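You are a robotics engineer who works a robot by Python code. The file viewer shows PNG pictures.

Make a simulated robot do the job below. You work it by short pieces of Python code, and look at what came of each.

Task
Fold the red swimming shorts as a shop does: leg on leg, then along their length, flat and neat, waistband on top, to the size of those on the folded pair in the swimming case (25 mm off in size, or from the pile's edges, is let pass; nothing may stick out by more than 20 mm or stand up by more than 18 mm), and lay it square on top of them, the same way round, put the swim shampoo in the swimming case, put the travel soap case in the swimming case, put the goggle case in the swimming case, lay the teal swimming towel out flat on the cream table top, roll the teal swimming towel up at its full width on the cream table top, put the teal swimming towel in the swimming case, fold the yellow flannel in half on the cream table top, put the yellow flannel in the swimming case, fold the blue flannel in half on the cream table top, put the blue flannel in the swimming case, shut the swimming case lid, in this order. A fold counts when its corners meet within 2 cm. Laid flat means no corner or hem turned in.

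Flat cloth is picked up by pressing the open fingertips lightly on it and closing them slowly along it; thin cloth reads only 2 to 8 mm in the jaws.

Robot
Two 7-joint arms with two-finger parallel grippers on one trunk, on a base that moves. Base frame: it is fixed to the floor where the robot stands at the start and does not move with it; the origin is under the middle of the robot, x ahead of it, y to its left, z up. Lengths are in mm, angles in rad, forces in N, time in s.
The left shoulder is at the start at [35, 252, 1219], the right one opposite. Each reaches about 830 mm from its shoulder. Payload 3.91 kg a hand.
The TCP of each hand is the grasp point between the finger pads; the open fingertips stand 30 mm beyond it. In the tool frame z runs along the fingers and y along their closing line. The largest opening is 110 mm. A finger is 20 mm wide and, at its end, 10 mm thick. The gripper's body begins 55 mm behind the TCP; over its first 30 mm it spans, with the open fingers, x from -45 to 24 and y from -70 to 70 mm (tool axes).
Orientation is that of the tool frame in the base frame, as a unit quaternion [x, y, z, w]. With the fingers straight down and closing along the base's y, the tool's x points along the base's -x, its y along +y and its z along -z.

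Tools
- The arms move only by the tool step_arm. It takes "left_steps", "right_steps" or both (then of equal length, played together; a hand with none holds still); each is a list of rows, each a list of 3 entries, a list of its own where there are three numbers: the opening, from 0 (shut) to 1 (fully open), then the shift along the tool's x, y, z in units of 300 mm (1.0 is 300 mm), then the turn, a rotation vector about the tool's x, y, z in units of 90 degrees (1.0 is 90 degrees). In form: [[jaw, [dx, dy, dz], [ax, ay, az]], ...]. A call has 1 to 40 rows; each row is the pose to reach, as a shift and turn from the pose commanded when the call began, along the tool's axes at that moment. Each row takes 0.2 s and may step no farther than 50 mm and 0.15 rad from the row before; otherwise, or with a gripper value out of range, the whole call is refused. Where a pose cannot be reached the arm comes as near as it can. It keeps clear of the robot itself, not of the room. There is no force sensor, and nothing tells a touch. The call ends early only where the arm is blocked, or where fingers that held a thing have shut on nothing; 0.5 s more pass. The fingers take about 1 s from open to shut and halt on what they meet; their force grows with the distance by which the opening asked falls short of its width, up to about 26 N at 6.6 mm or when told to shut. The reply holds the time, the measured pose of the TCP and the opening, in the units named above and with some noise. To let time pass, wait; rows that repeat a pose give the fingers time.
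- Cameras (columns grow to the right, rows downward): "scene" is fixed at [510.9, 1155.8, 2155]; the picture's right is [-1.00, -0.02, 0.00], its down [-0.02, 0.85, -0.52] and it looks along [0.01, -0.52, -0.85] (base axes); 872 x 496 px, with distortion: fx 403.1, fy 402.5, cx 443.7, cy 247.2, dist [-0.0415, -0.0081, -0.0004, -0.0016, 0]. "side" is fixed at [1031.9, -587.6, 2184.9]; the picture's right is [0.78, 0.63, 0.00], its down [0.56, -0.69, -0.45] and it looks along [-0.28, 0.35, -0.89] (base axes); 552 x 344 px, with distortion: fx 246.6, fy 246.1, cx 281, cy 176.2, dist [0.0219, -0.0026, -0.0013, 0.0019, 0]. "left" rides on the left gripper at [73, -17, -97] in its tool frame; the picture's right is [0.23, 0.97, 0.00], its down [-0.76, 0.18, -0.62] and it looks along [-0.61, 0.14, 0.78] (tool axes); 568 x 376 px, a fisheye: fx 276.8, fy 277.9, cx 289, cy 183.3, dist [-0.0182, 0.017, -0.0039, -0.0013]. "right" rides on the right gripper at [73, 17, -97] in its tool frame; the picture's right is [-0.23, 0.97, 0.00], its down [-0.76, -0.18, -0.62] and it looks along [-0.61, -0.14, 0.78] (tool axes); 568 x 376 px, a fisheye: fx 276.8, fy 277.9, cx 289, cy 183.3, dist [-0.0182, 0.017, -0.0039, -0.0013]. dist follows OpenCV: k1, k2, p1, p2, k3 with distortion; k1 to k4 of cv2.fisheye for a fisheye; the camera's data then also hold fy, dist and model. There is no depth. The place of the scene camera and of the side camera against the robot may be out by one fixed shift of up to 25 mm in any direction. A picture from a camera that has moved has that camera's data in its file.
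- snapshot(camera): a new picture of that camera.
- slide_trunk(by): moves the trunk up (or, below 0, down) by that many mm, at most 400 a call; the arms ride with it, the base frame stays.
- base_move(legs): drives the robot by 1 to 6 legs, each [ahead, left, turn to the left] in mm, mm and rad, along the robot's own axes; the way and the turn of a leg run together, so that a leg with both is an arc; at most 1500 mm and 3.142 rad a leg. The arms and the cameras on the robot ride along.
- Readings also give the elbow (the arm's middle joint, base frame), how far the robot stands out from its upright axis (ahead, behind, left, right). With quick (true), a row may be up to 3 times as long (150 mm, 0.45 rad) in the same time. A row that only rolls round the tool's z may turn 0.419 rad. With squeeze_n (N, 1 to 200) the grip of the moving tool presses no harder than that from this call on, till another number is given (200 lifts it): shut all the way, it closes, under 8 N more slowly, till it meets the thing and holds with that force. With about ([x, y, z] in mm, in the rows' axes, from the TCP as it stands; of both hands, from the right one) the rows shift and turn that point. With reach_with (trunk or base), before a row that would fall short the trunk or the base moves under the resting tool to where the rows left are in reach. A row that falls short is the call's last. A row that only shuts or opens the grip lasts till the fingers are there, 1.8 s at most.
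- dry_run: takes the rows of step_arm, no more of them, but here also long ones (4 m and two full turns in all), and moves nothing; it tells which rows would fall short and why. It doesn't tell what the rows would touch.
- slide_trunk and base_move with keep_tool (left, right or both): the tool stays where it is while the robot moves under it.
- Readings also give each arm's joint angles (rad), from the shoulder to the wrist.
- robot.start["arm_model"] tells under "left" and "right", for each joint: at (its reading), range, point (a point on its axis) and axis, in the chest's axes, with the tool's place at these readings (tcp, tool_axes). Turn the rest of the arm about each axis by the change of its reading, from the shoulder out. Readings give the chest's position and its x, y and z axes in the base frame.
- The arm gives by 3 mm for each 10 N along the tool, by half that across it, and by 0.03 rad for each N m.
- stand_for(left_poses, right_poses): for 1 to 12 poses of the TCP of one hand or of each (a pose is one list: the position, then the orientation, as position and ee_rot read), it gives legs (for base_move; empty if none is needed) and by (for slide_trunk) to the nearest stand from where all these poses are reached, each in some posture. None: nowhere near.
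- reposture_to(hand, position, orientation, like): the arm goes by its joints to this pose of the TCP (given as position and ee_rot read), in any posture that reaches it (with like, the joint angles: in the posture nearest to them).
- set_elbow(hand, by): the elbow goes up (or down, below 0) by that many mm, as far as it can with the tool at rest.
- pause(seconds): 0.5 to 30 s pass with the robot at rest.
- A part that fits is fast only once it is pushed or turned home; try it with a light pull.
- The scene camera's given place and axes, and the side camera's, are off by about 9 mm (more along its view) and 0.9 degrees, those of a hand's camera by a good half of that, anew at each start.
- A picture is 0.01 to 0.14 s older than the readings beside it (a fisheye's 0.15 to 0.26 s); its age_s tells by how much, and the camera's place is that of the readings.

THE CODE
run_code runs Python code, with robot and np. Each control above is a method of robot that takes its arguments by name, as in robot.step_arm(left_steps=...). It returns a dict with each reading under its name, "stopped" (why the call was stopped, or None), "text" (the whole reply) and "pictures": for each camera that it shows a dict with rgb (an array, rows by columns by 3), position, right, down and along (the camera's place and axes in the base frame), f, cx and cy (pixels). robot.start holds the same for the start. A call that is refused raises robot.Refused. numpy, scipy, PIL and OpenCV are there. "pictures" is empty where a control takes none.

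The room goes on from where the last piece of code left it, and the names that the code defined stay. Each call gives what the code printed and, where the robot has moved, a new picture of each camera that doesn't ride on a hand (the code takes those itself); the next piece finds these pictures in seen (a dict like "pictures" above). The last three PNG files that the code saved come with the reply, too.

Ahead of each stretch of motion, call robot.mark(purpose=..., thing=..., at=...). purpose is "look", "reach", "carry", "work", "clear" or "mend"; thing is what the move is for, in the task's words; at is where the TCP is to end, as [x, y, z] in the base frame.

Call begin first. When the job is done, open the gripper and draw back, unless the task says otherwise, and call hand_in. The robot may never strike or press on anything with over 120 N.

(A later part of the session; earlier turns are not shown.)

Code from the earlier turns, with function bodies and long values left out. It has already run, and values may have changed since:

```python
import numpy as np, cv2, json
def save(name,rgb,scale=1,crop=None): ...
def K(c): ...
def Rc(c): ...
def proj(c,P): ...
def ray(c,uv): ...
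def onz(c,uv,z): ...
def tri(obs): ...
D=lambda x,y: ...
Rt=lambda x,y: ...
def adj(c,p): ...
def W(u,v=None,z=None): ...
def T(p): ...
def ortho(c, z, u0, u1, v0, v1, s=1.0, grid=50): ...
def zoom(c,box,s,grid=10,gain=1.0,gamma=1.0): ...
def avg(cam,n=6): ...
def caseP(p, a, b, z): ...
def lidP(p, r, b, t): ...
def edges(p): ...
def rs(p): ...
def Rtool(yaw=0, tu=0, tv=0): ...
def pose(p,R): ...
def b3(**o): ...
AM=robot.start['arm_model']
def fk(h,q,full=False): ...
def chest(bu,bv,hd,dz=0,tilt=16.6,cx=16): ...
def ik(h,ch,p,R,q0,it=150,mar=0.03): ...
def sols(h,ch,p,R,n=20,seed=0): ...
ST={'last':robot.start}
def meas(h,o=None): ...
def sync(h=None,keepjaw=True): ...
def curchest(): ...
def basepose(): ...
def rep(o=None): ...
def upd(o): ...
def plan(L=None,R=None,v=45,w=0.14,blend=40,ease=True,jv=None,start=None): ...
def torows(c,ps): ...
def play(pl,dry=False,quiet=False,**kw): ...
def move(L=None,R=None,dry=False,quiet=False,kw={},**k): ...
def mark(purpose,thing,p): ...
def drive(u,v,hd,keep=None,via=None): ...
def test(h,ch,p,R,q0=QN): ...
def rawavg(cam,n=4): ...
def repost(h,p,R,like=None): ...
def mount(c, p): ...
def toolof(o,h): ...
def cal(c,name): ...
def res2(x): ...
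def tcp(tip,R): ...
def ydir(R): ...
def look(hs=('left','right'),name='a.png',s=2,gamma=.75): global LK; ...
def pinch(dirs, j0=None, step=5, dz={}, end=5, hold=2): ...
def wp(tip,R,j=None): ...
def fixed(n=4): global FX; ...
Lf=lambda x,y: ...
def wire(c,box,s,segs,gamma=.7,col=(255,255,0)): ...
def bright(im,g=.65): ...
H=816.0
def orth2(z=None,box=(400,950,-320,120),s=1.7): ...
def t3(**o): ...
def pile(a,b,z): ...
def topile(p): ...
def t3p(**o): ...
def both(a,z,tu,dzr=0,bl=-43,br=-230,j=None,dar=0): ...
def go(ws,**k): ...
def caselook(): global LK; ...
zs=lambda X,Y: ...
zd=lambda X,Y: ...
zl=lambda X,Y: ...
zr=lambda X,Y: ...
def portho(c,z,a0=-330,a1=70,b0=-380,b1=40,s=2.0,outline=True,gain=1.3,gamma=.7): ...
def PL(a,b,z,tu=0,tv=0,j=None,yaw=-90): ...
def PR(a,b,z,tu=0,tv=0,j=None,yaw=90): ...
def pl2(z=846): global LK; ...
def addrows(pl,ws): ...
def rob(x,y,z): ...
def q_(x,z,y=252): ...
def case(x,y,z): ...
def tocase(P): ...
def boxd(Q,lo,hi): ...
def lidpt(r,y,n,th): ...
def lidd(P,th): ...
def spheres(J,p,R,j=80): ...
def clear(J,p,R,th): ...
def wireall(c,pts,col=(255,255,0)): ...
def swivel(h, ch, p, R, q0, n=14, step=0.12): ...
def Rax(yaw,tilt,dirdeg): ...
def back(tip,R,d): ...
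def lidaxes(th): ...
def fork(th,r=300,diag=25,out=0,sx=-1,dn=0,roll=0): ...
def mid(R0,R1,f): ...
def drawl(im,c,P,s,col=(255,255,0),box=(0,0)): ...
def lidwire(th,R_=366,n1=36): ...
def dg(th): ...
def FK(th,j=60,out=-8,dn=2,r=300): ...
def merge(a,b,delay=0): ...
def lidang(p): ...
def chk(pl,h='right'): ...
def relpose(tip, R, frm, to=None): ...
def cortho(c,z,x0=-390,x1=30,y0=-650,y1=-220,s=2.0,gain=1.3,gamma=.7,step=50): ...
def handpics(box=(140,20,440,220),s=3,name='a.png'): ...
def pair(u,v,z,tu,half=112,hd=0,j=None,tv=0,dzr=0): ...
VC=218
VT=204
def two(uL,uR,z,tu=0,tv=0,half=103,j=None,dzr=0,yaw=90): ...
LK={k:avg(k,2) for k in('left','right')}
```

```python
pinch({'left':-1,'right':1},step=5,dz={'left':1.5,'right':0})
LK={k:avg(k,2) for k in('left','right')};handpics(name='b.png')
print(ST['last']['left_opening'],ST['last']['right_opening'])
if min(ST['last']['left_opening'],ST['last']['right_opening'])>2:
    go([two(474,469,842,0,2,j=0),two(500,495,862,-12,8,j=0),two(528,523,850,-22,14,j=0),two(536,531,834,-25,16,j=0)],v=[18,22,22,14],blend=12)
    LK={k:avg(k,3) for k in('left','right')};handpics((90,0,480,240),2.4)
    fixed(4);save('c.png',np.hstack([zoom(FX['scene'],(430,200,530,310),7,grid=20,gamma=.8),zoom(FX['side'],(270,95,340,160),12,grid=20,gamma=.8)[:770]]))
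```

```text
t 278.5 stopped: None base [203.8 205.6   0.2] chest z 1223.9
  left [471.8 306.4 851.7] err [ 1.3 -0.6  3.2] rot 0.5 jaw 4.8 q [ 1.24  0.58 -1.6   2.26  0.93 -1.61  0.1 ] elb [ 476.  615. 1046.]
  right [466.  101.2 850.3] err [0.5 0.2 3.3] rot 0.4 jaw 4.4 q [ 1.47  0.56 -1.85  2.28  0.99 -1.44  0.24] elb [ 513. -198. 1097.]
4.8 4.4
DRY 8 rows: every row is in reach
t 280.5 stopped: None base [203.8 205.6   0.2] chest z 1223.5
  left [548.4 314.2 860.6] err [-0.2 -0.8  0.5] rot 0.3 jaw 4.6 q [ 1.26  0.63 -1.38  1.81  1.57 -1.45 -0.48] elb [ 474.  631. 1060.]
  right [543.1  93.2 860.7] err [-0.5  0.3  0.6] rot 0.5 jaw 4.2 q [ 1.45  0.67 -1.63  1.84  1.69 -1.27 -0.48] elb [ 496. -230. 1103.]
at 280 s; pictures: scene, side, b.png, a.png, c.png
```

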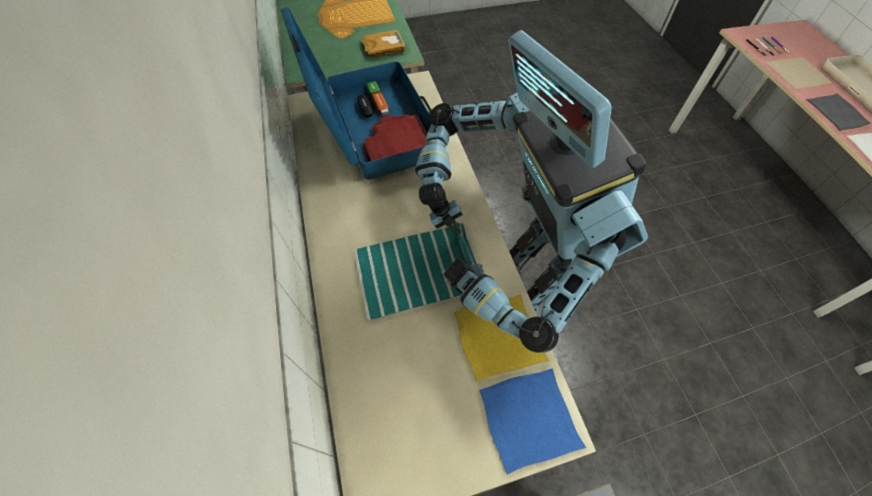

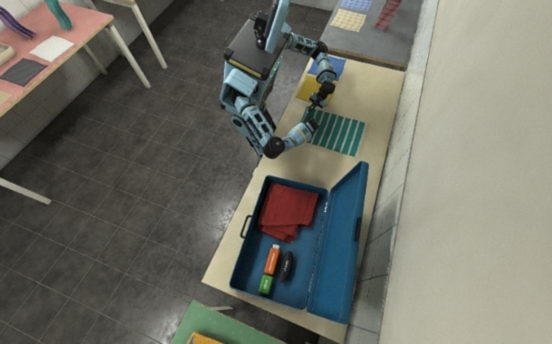

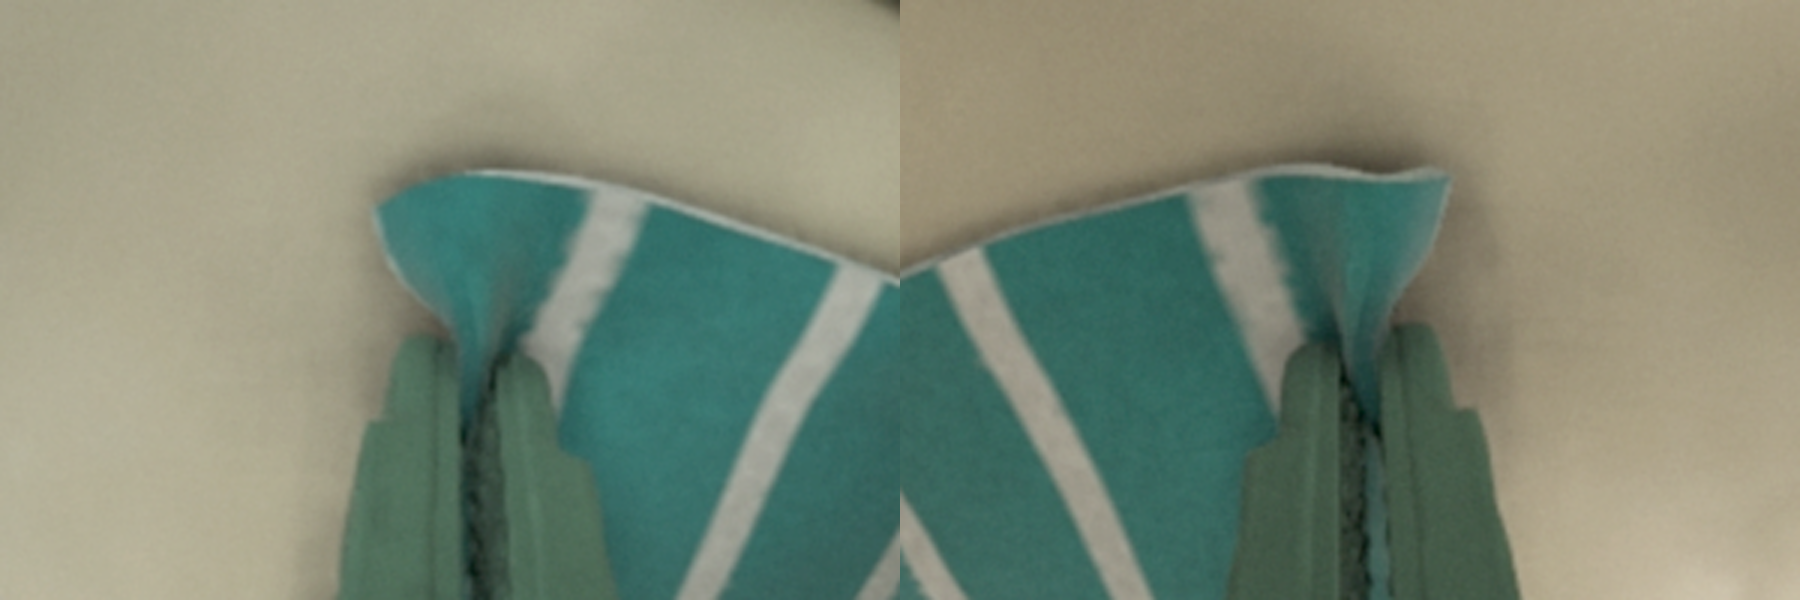

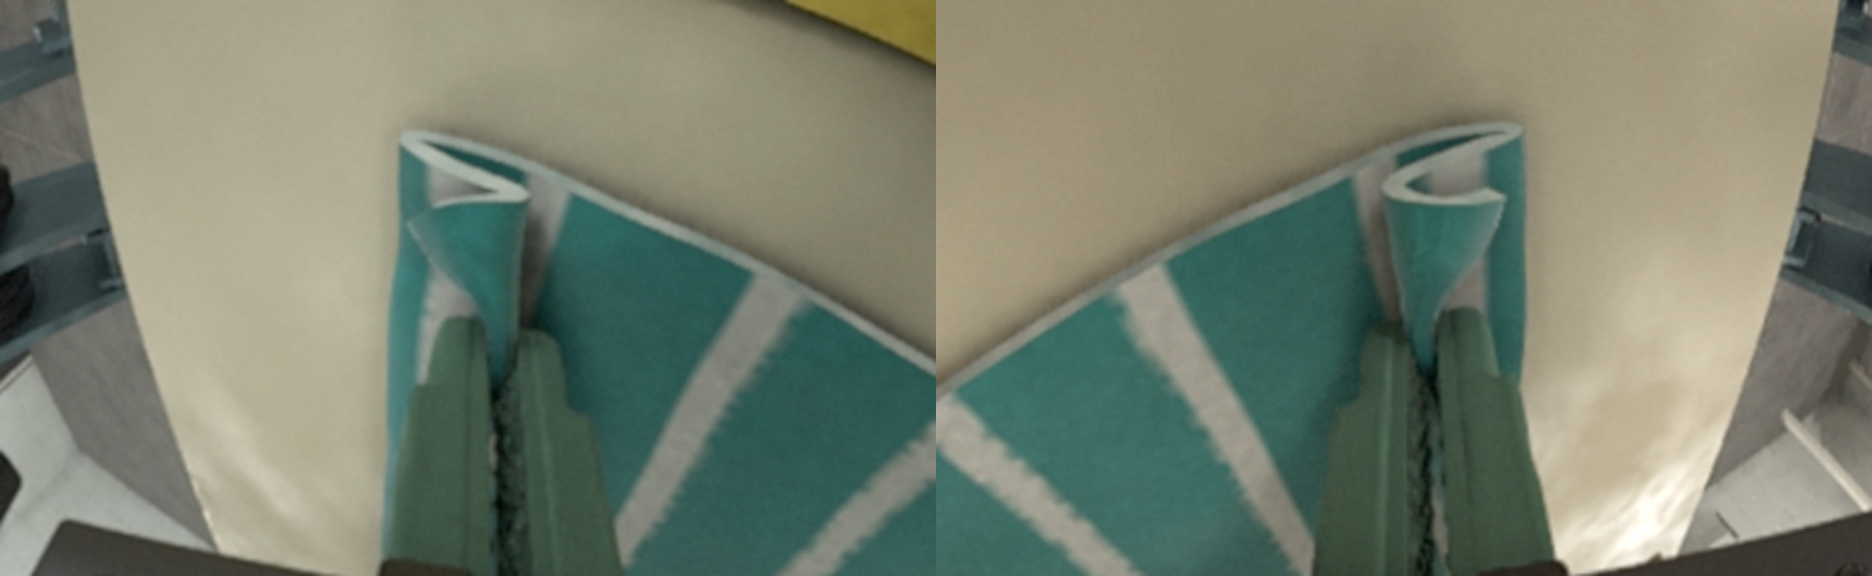

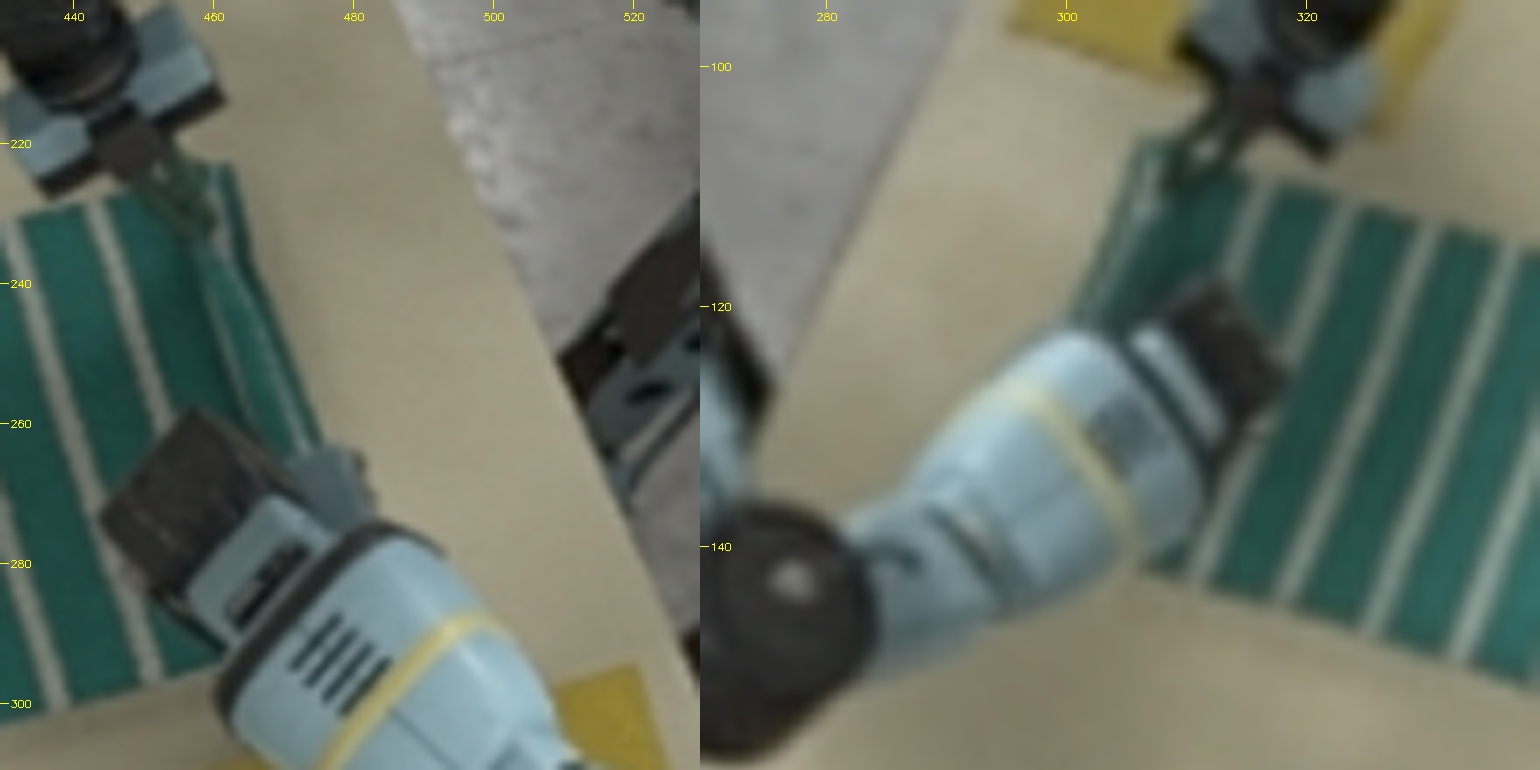

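```python
look()
fixed()
from PIL import Image
o1=ortho(FX['scene'],818,380,1050,-50,450,s=1.6)
save('b.png',o1)
save('c.png',FX['scene']['rgb'],2)
```

```text
at 280 s; pictures: a.png, b.png, c.png
```

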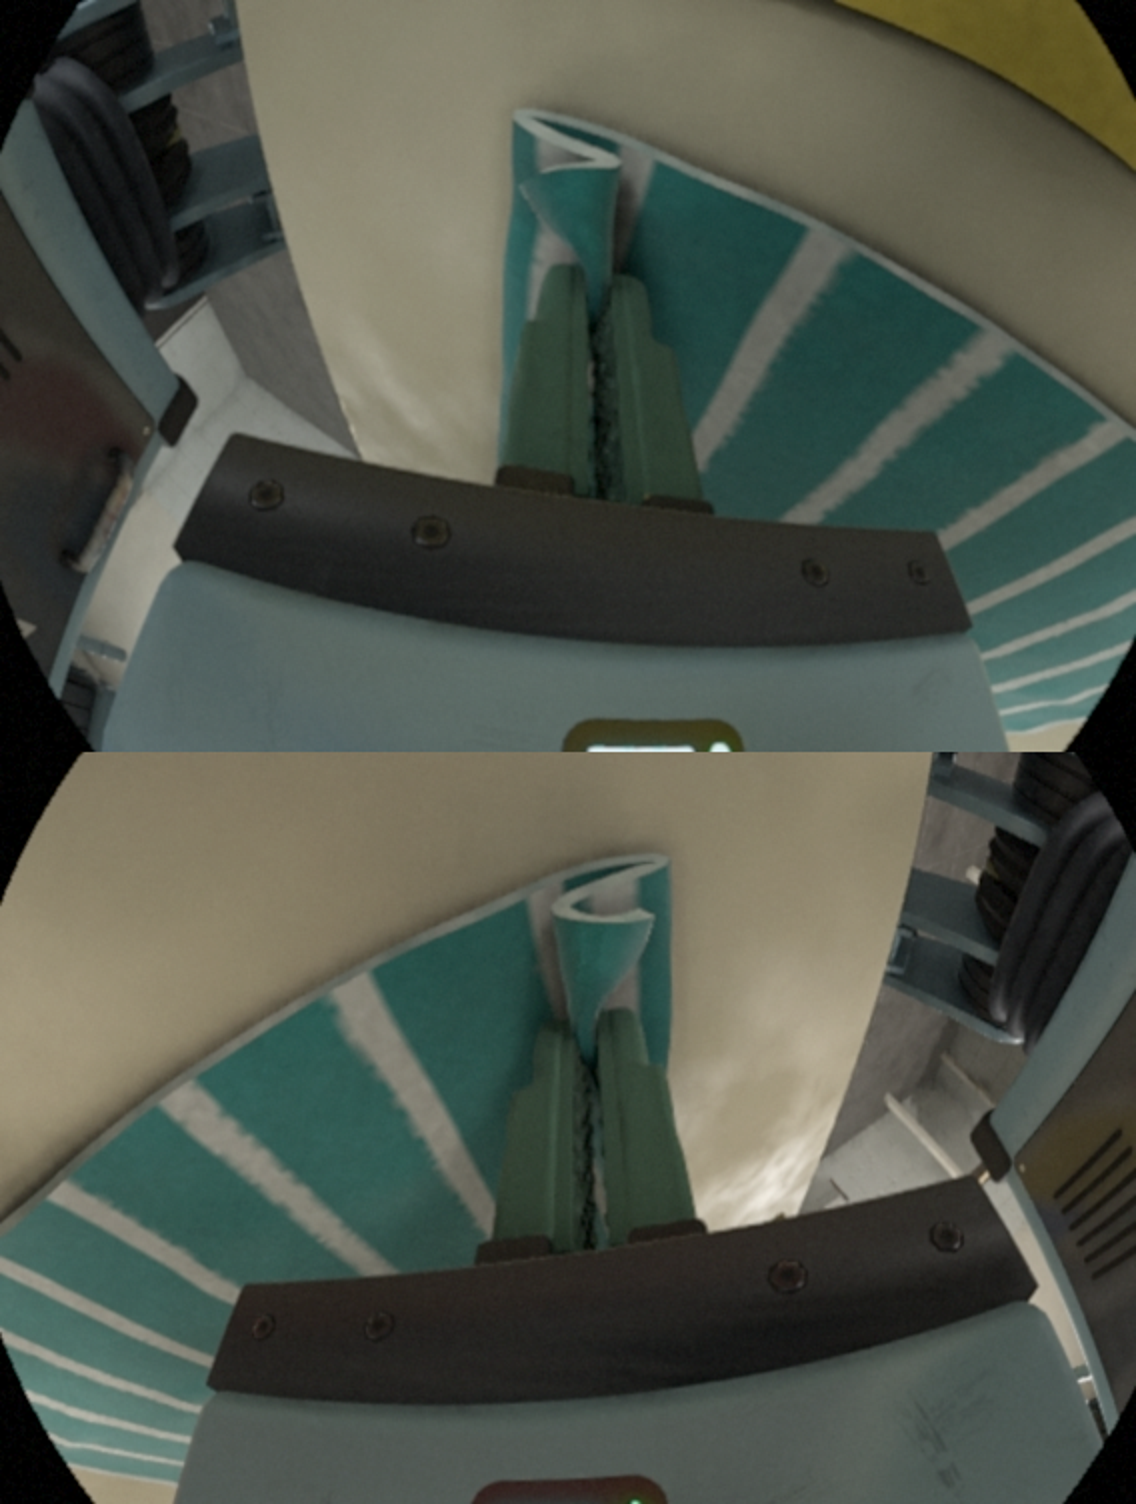

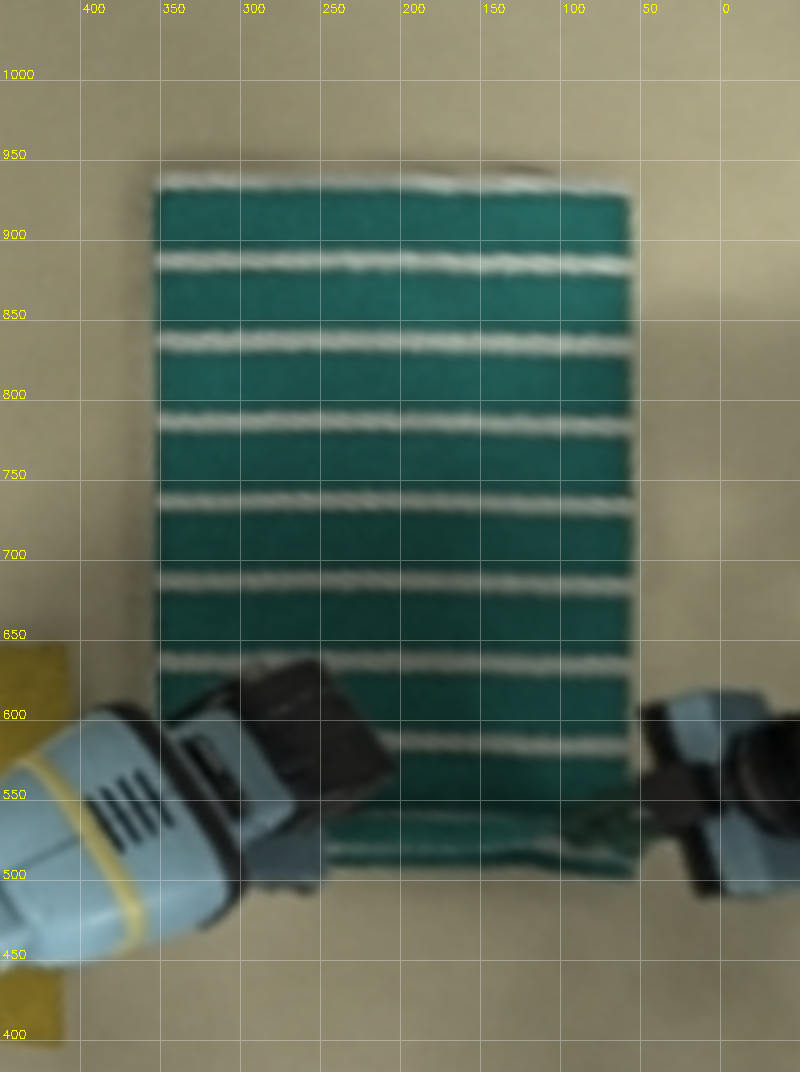

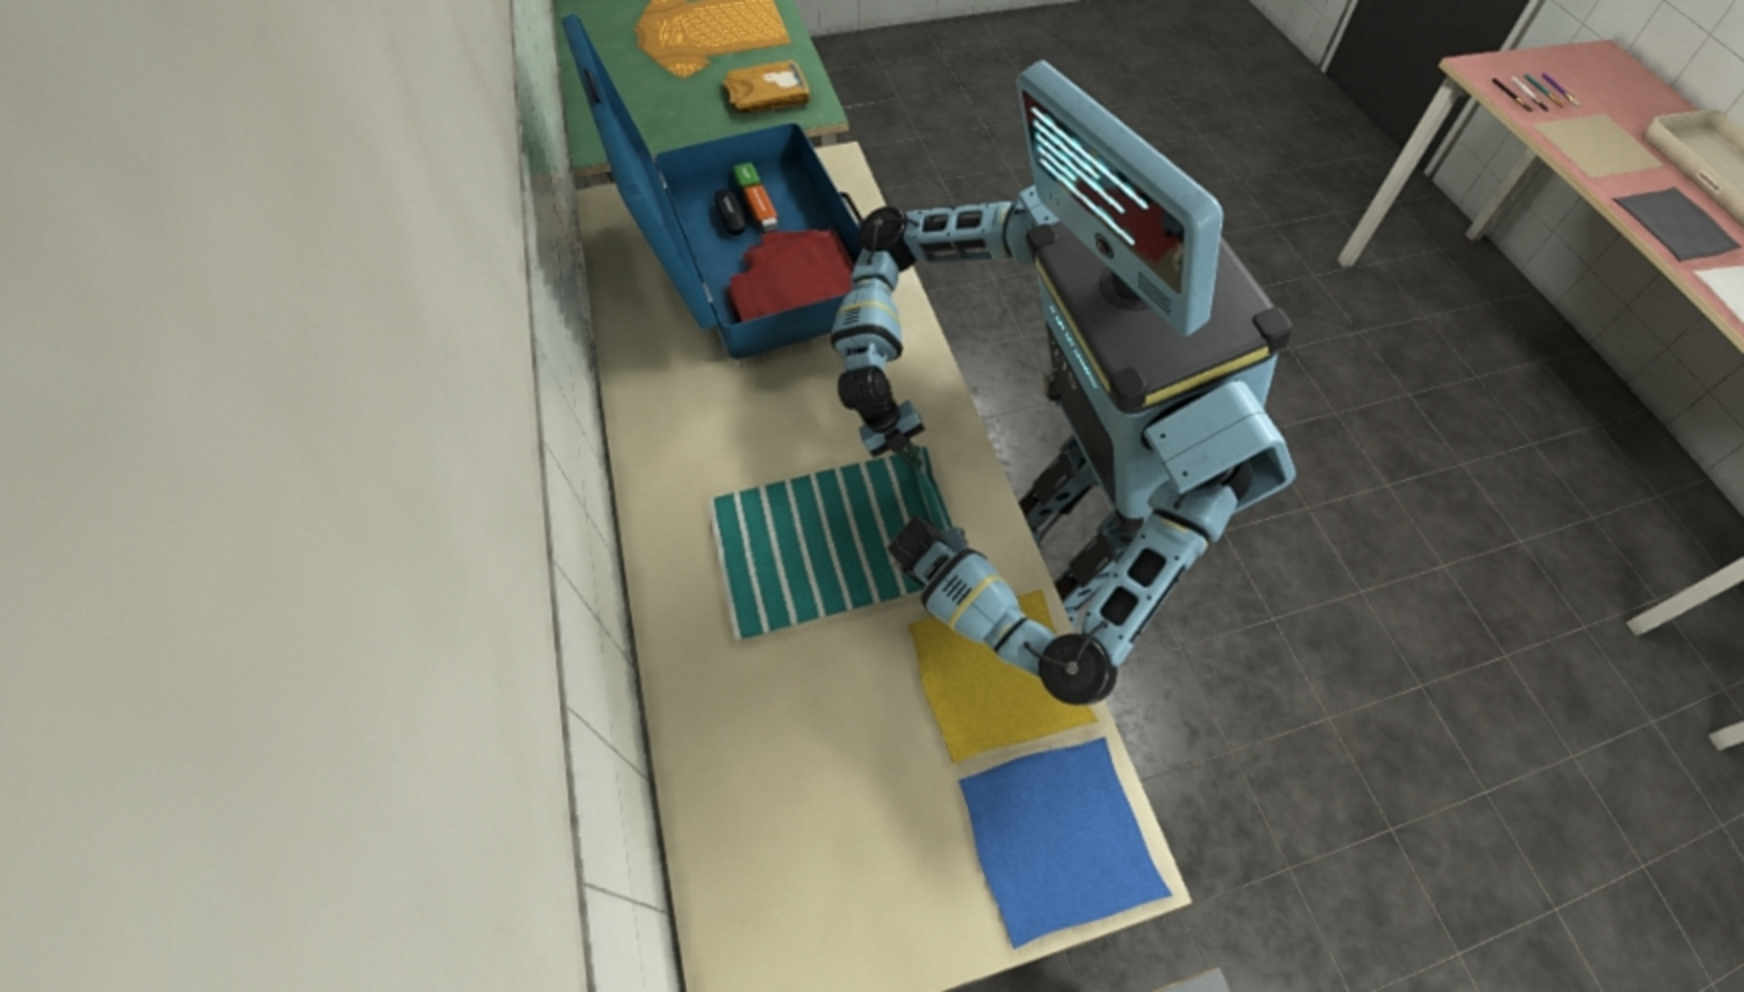

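```python
L=avg('left',8);R_=avg('right',8)
save('a.png',np.hstack([zoom(L,(240,40,350,170),7,grid=10,gamma=.7,gain=1.3),zoom(R_,(245,35,355,165),7,grid=10,gamma=.7,gain=1.3)]))
S=avg('side',10);C=avg('scene',10)
print(proj(S,W([520,204,830])),proj(C,W([520,204,830])))
u,v=proj(S,W([520,204,830]))[0].astype(int)
a=zoom(S,(u-45,v-40,u+45,v+40),9,grid=10,gamma=.7,gain=1.2)
u,v=proj(C,W([520,204,830]))[0].astype(int)
b=zoom(C,(u-45,v-40,u+45,v+40),9,grid=10,gamma=.7,gain=1.2)
save('b.png',np.hstack([a,b]))
```

```text
[[302.11 120.81]] [[469.8  253.35]]
at 280 s; pictures: a.png, b.png
```

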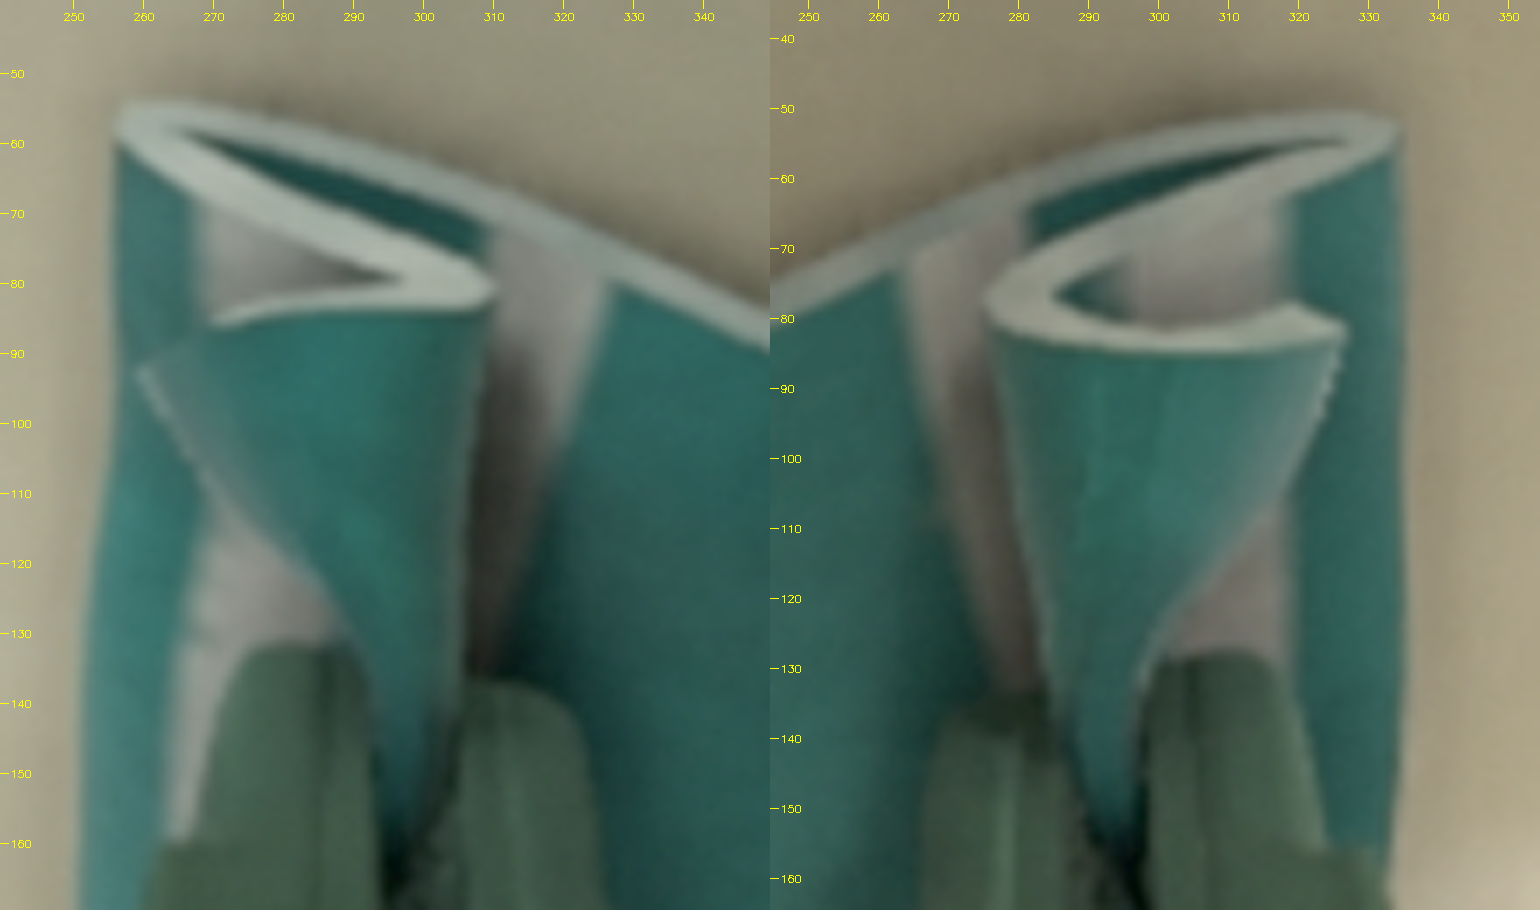

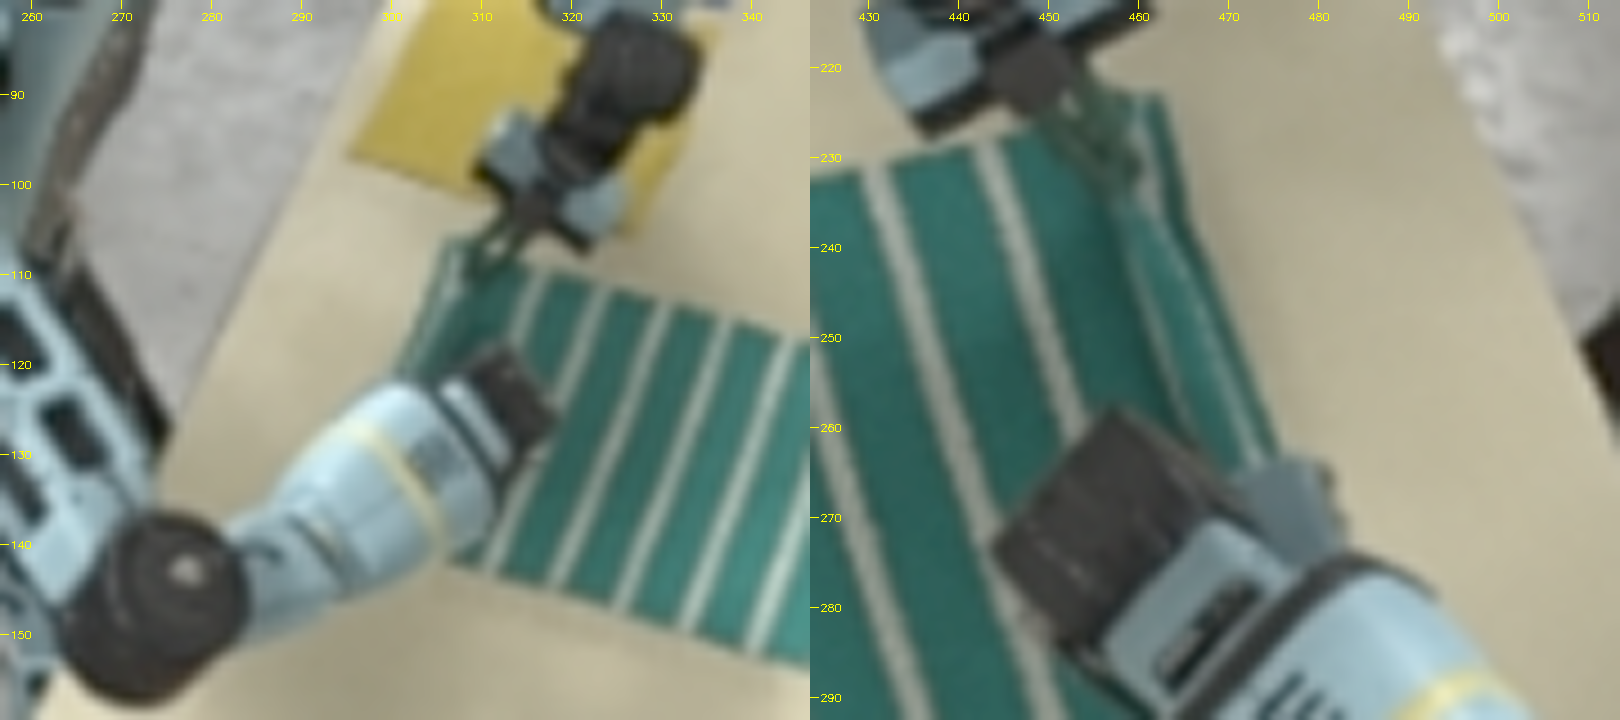

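```python
print(np.array(AM['left']['range']).round(2).tolist())
mark('work','teal swimming towel',tcp([541,VT+106,826],Rtool(-90,0,-5)))
go([two(540,535,831,-10,10,half=105),two(541,536,826.5,2,5,half=106)],v=12)
look();handpics()
```

```text
[[-1.15, 2.97], [-0.4, 2.57], [-2.57, 2.57], [0.03, 2.51], [-2.86, 2.86], [-2.01, 2.01], [-3.0, 3.0]]
DRY 5 rows: every row is in reach
t 281.8 stopped: None base [203.8 205.7   0.2] chest z 1223.5
  left [539.6 311.7 857.3] err [-0.3 -0.9  0.9] rot 0.3 jaw 4.5 q [ 1.29  0.64 -1.51  2.13  1.   -1.47 -0.1 ] elb [ 477.  632. 1063.]
  right [534.1  95.7 857. ] err [-0.9  0.3  0.6] rot 0.6 jaw 4.2 q [ 1.52  0.64 -1.79  2.15  1.07 -1.29  0.02] elb [ 507. -222. 1116.]
at 282 s; pictures: scene, side, a.png
```

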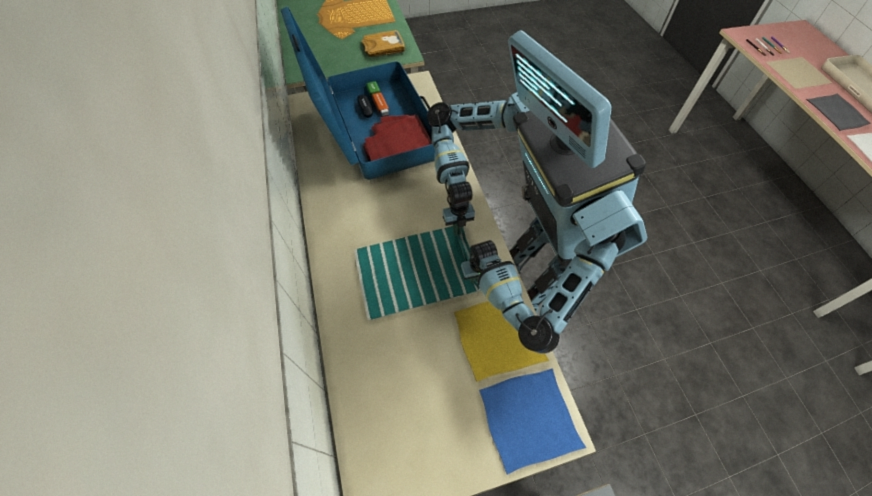

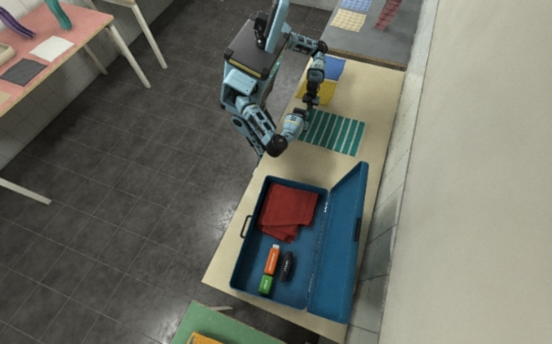

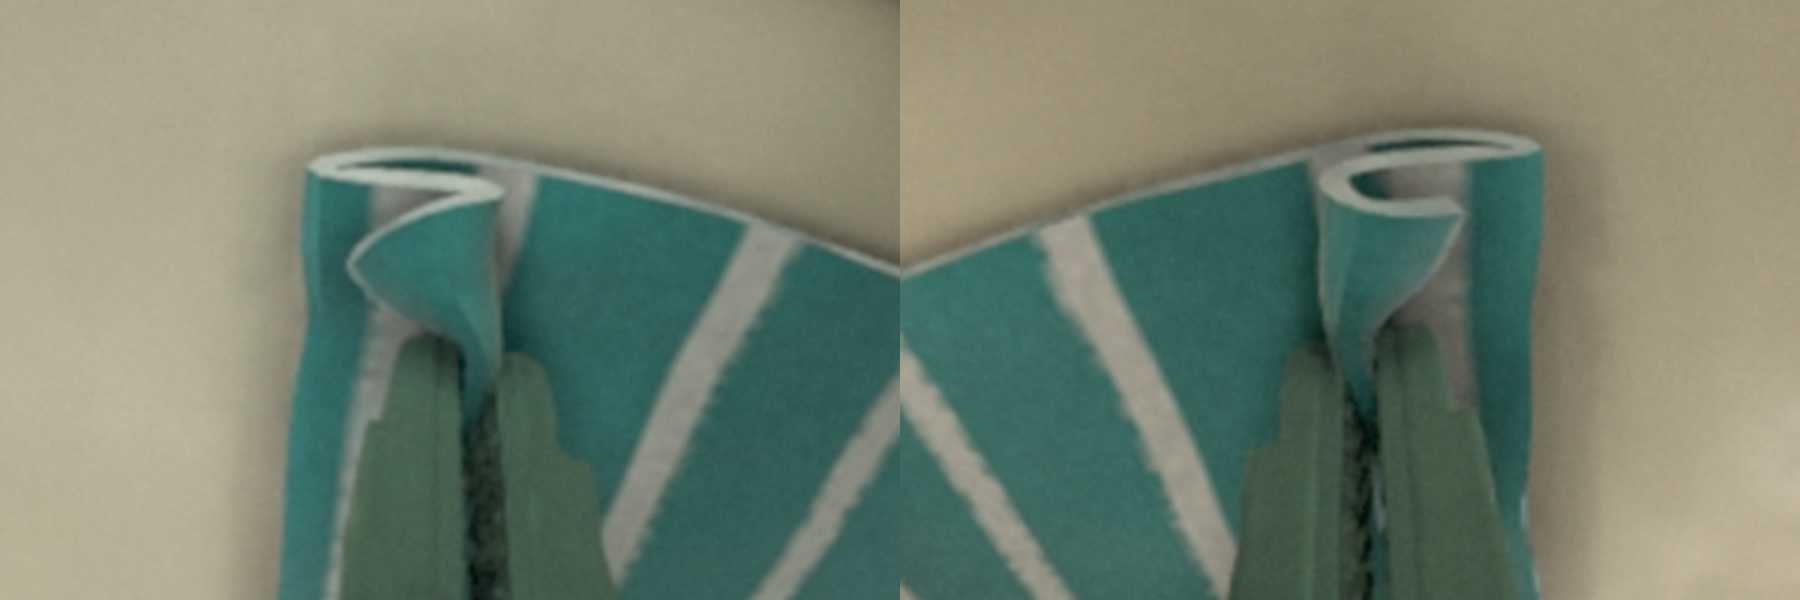

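```python
def nearf(uL,uR,z,tu,tv,j,half=106,dzr=0):
    # pose given by the inner tip edge of the near finger (u,z)
    a=np.radians(tu);du=j/2*np.cos(a);dz=j/2*np.sin(a)
    return two(uL+du,uR+du,z+dz,tu,tv,half=half,j=j,dzr=dzr)
def farf(uL,uR,z,tu,tv,j,half=106,dzr=0):
    a=np.radians(tu);du=-j/2*np.cos(a);dz=-j/2*np.sin(a)
    return two(uL+du,uR+du,z+dz,tu,tv,half=half,j=j,dzr=dzr)
mark('work','teal swimming towel',tcp([575,VT+106,828],Rtool(-90,0,-5)))
go([nearf(539,534,827,3,5,24),nearf(546,541,827,3,5,40),nearf(562,557,827,3,5,46)],v=9,jv=12)
look();handpics()
```

```text
DRY 7 rows: every row is in reach
t 284.4 stopped: None base [203.8 205.6   0.2] chest z 1223.5
  left [582.7 312.6 858.6] err [-0.7 -0.   0.6] rot 0.4 jaw 43.5 q [ 1.33  0.61 -1.5   2.    1.04 -1.43 -0.2 ] elb [ 487.  626. 1073.]
  right [578.2  95.9 858.1] err [-0.2  0.5  0.1] rot 0.2 jaw 46.3 q [ 1.54  0.62 -1.76  2.02  1.12 -1.27 -0.08] elb [ 514. -215. 1122.]
at 285 s; pictures: scene, side, a.png
```

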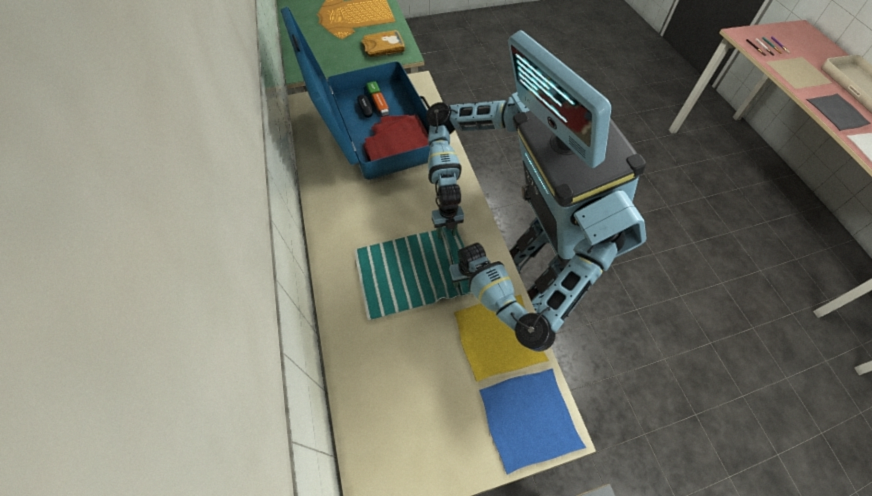

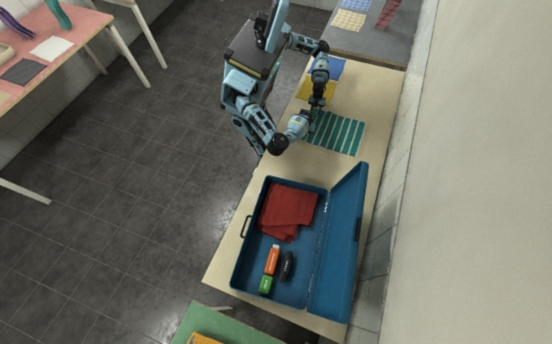

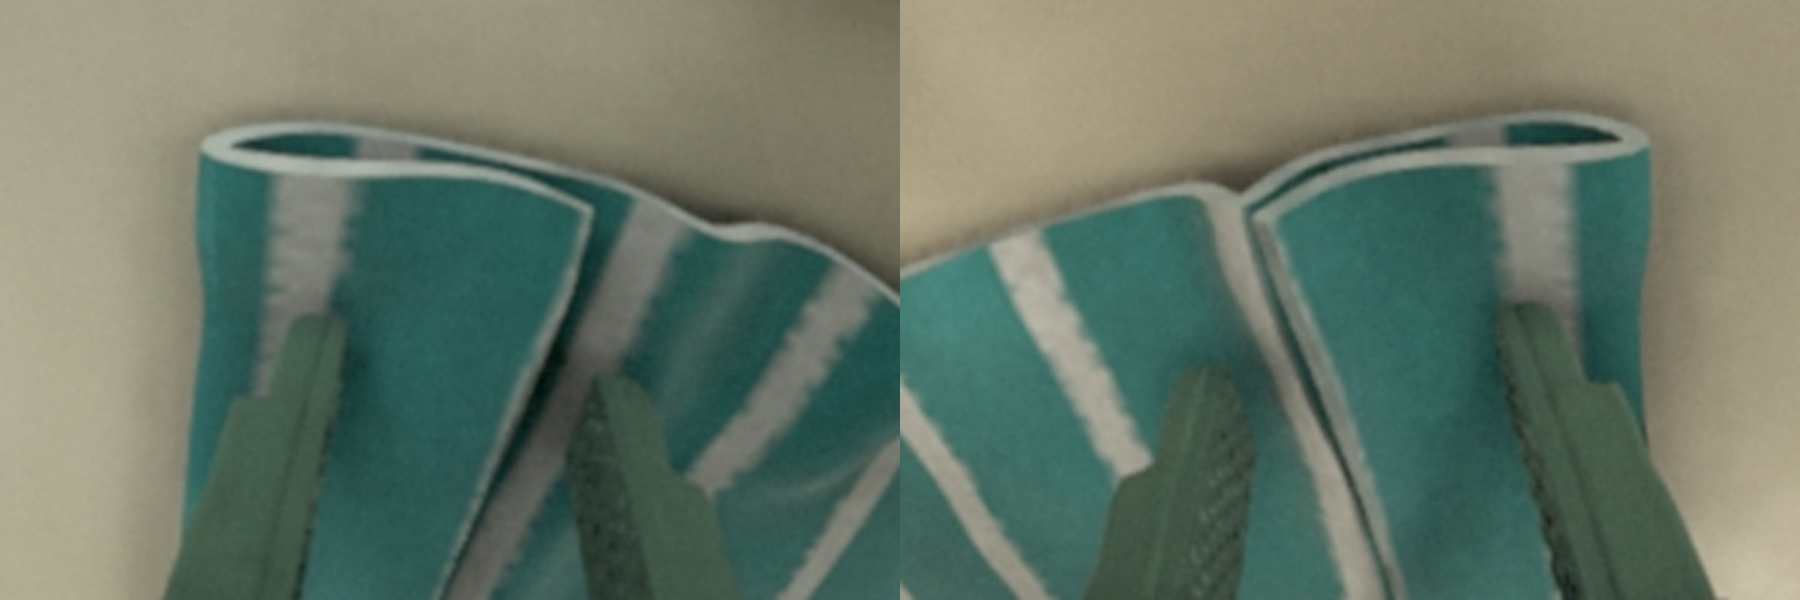

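```python
mark('work','teal swimming towel',tcp([560,VT+106,828],Rtool(-90,0,-5)))
go([nearf(538,533,827,3,5,46)],v=9,jv=12)
look();handpics()
def hortho(h,z,u0,u1,s=4,vw=110):
    v0,v1=(VT+145-vw+20,VT+145+20) if h=='left' else (VT-145-20,VT-145+vw-20)
    return bright(ortho(LK[h],z,u0,u1,v0,v1,s=s,grid=10 if s>=4 else 20))
save('b.png',np.hstack([hortho(h,824,480,660,s=5) for h in('left','right')]))
```

```text
DRY 4 rows: every row is in reach
t 286.1 stopped: None base [203.8 205.7   0.2] chest z 1223.9
  left [558.6 312.7 858.7] err [-0.8  0.1  0.7] rot 0.4 jaw 46.4 q [ 1.31  0.63 -1.51  2.08  1.01 -1.45 -0.13] elb [ 481.  630. 1069.]
  right [554.3  95.4 858.7] err [-0.1  0.1  0.7] rot 0.3 jaw 46.2 q [ 1.54  0.63 -1.78  2.1   1.08 -1.28 -0.01] elb [ 510. -219. 1121.]
at 286 s; pictures: scene, side, a.png, b.png
```

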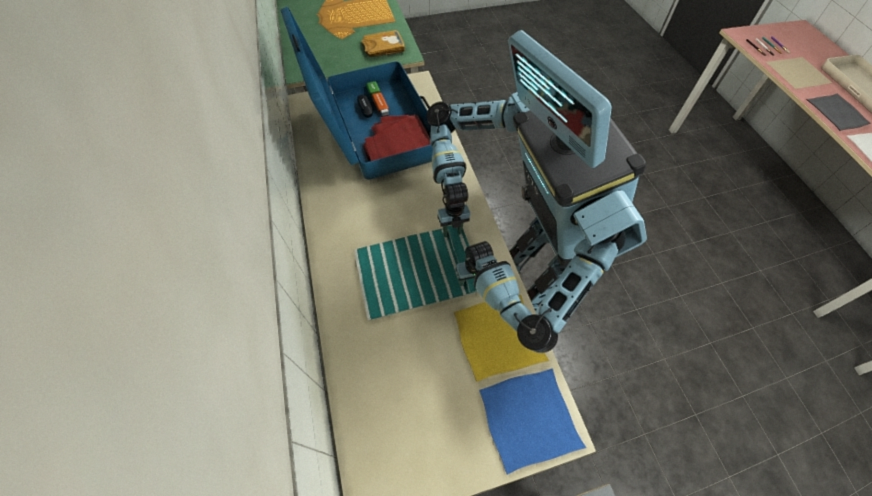

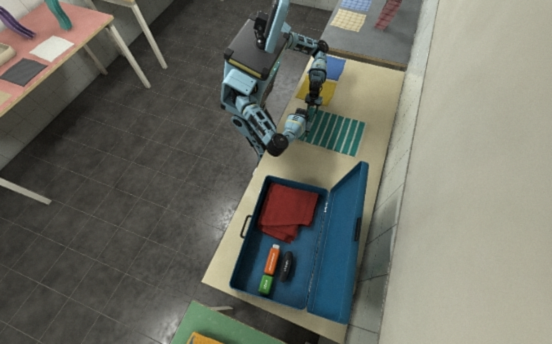

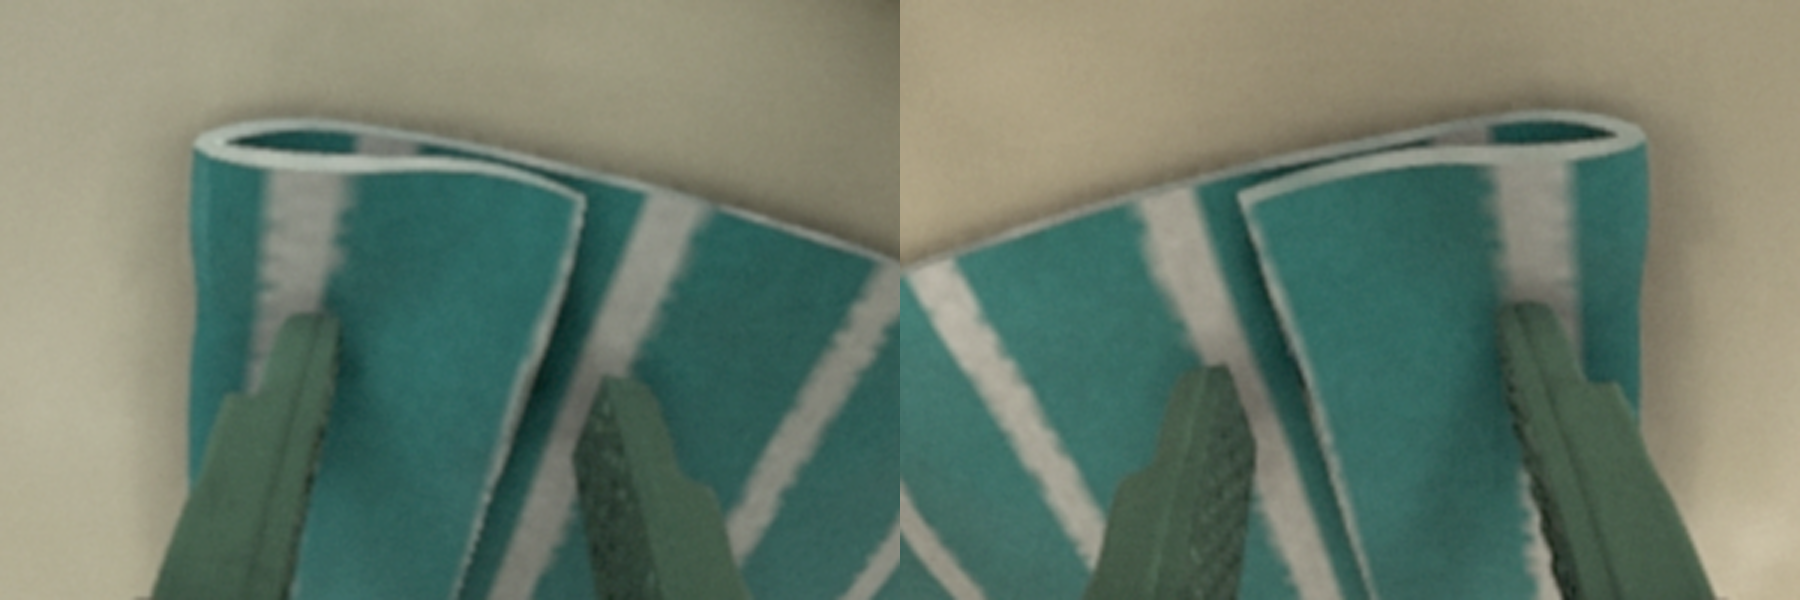

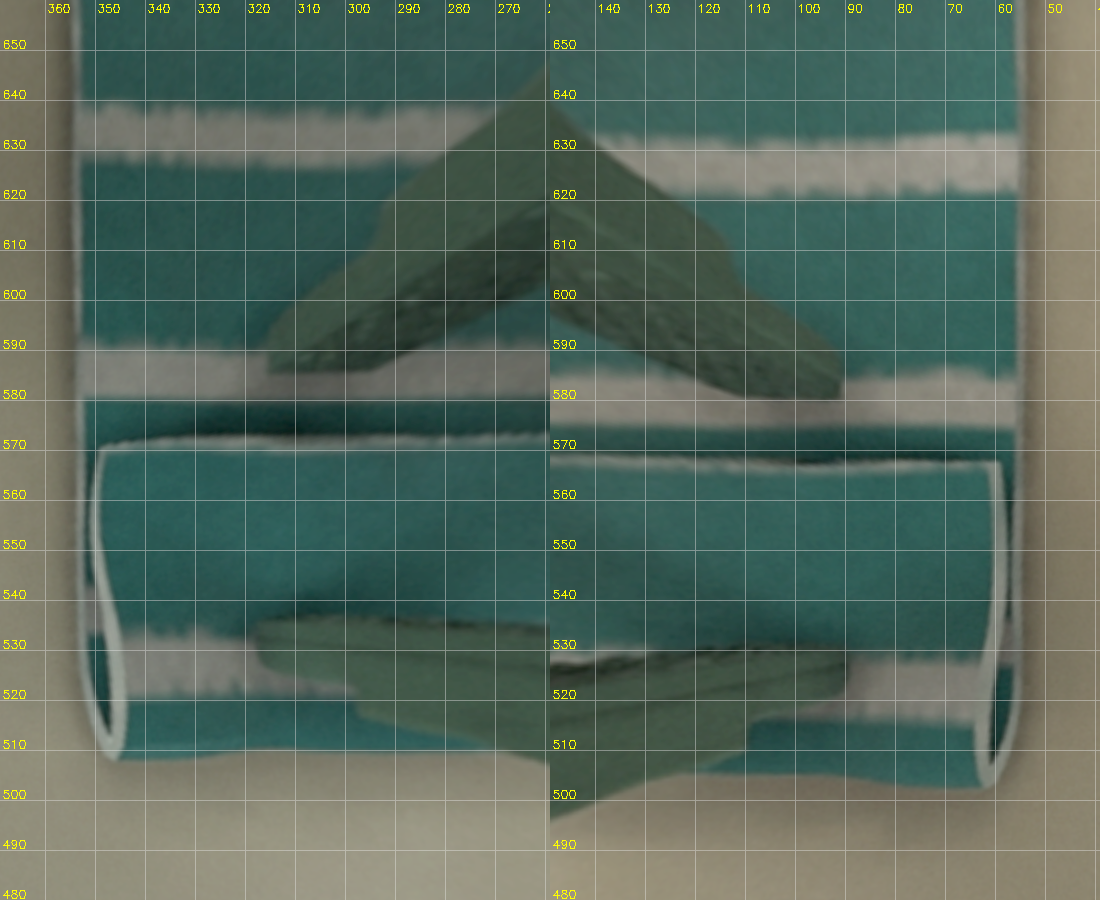

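```python
def fing(un,zn,uf,zf,tv=5,half=106,dur=-5,dzr=0):
    # both hands from the inner tip edges of near (un,zn) and far (uf,zf) finger; right hand shifted by dur in u
    j=float(np.hypot(uf-un,zf-zn));tu=float(np.degrees(np.arctan2(zf-zn,uf-un)))
    return two((un+uf)/2,(un+uf)/2+dur,(zn+zf)/2,tu,tv,half=half,j=j,dzr=dzr)
mark('work','teal swimming towel',tcp([520,VT+106,822],Rtool(-90,0,-5)))
go([fing(534,837,584,839),fing(503,835,579,839),fing(503,819.5,578,823)],v=[10,16,9],jv=13,blend=6)
go([fing(505,819.5,550,823)],v=6,jv=7)
look();handpics()
```

```text
DRY 6 rows: every row is in reach
t 287.7 stopped: None base [203.8 205.7   0.2] chest z 1223.9
  left [538.8 312.6 851.7] err [-0.3 -0.   0.6] rot 0.3 jaw 75.8 q [ 1.28  0.64 -1.53  2.12  0.98 -1.46 -0.1 ] elb [ 475.  632. 1062.]
  right [534.1  95.1 851.2] err [-0.  -0.3  0.1] rot 0.2 jaw 76.2 q [ 1.51  0.64 -1.8   2.15  1.04 -1.29  0.03] elb [ 506. -221. 1113.]
DRY 6 rows: every row is in reach
t 289.3 stopped: None base [203.8 205.6   0.2] chest z 1223.9
  left [524.7 313.1 851.8] err [-0.4  0.5  0.8] rot 0.3 jaw 43.1 q [ 1.26  0.65 -1.55  2.18  0.91 -1.47 -0.04] elb [ 471.  636. 1059.]
  right [519.6  95.8 851.4] err [-0.6  0.4  0.4] rot 0.2 jaw 44.4 q [ 1.49  0.64 -1.81  2.2   0.97 -1.31  0.09] elb [ 504. -222. 1109.]
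at 289 s; pictures: scene, side, a.png
```

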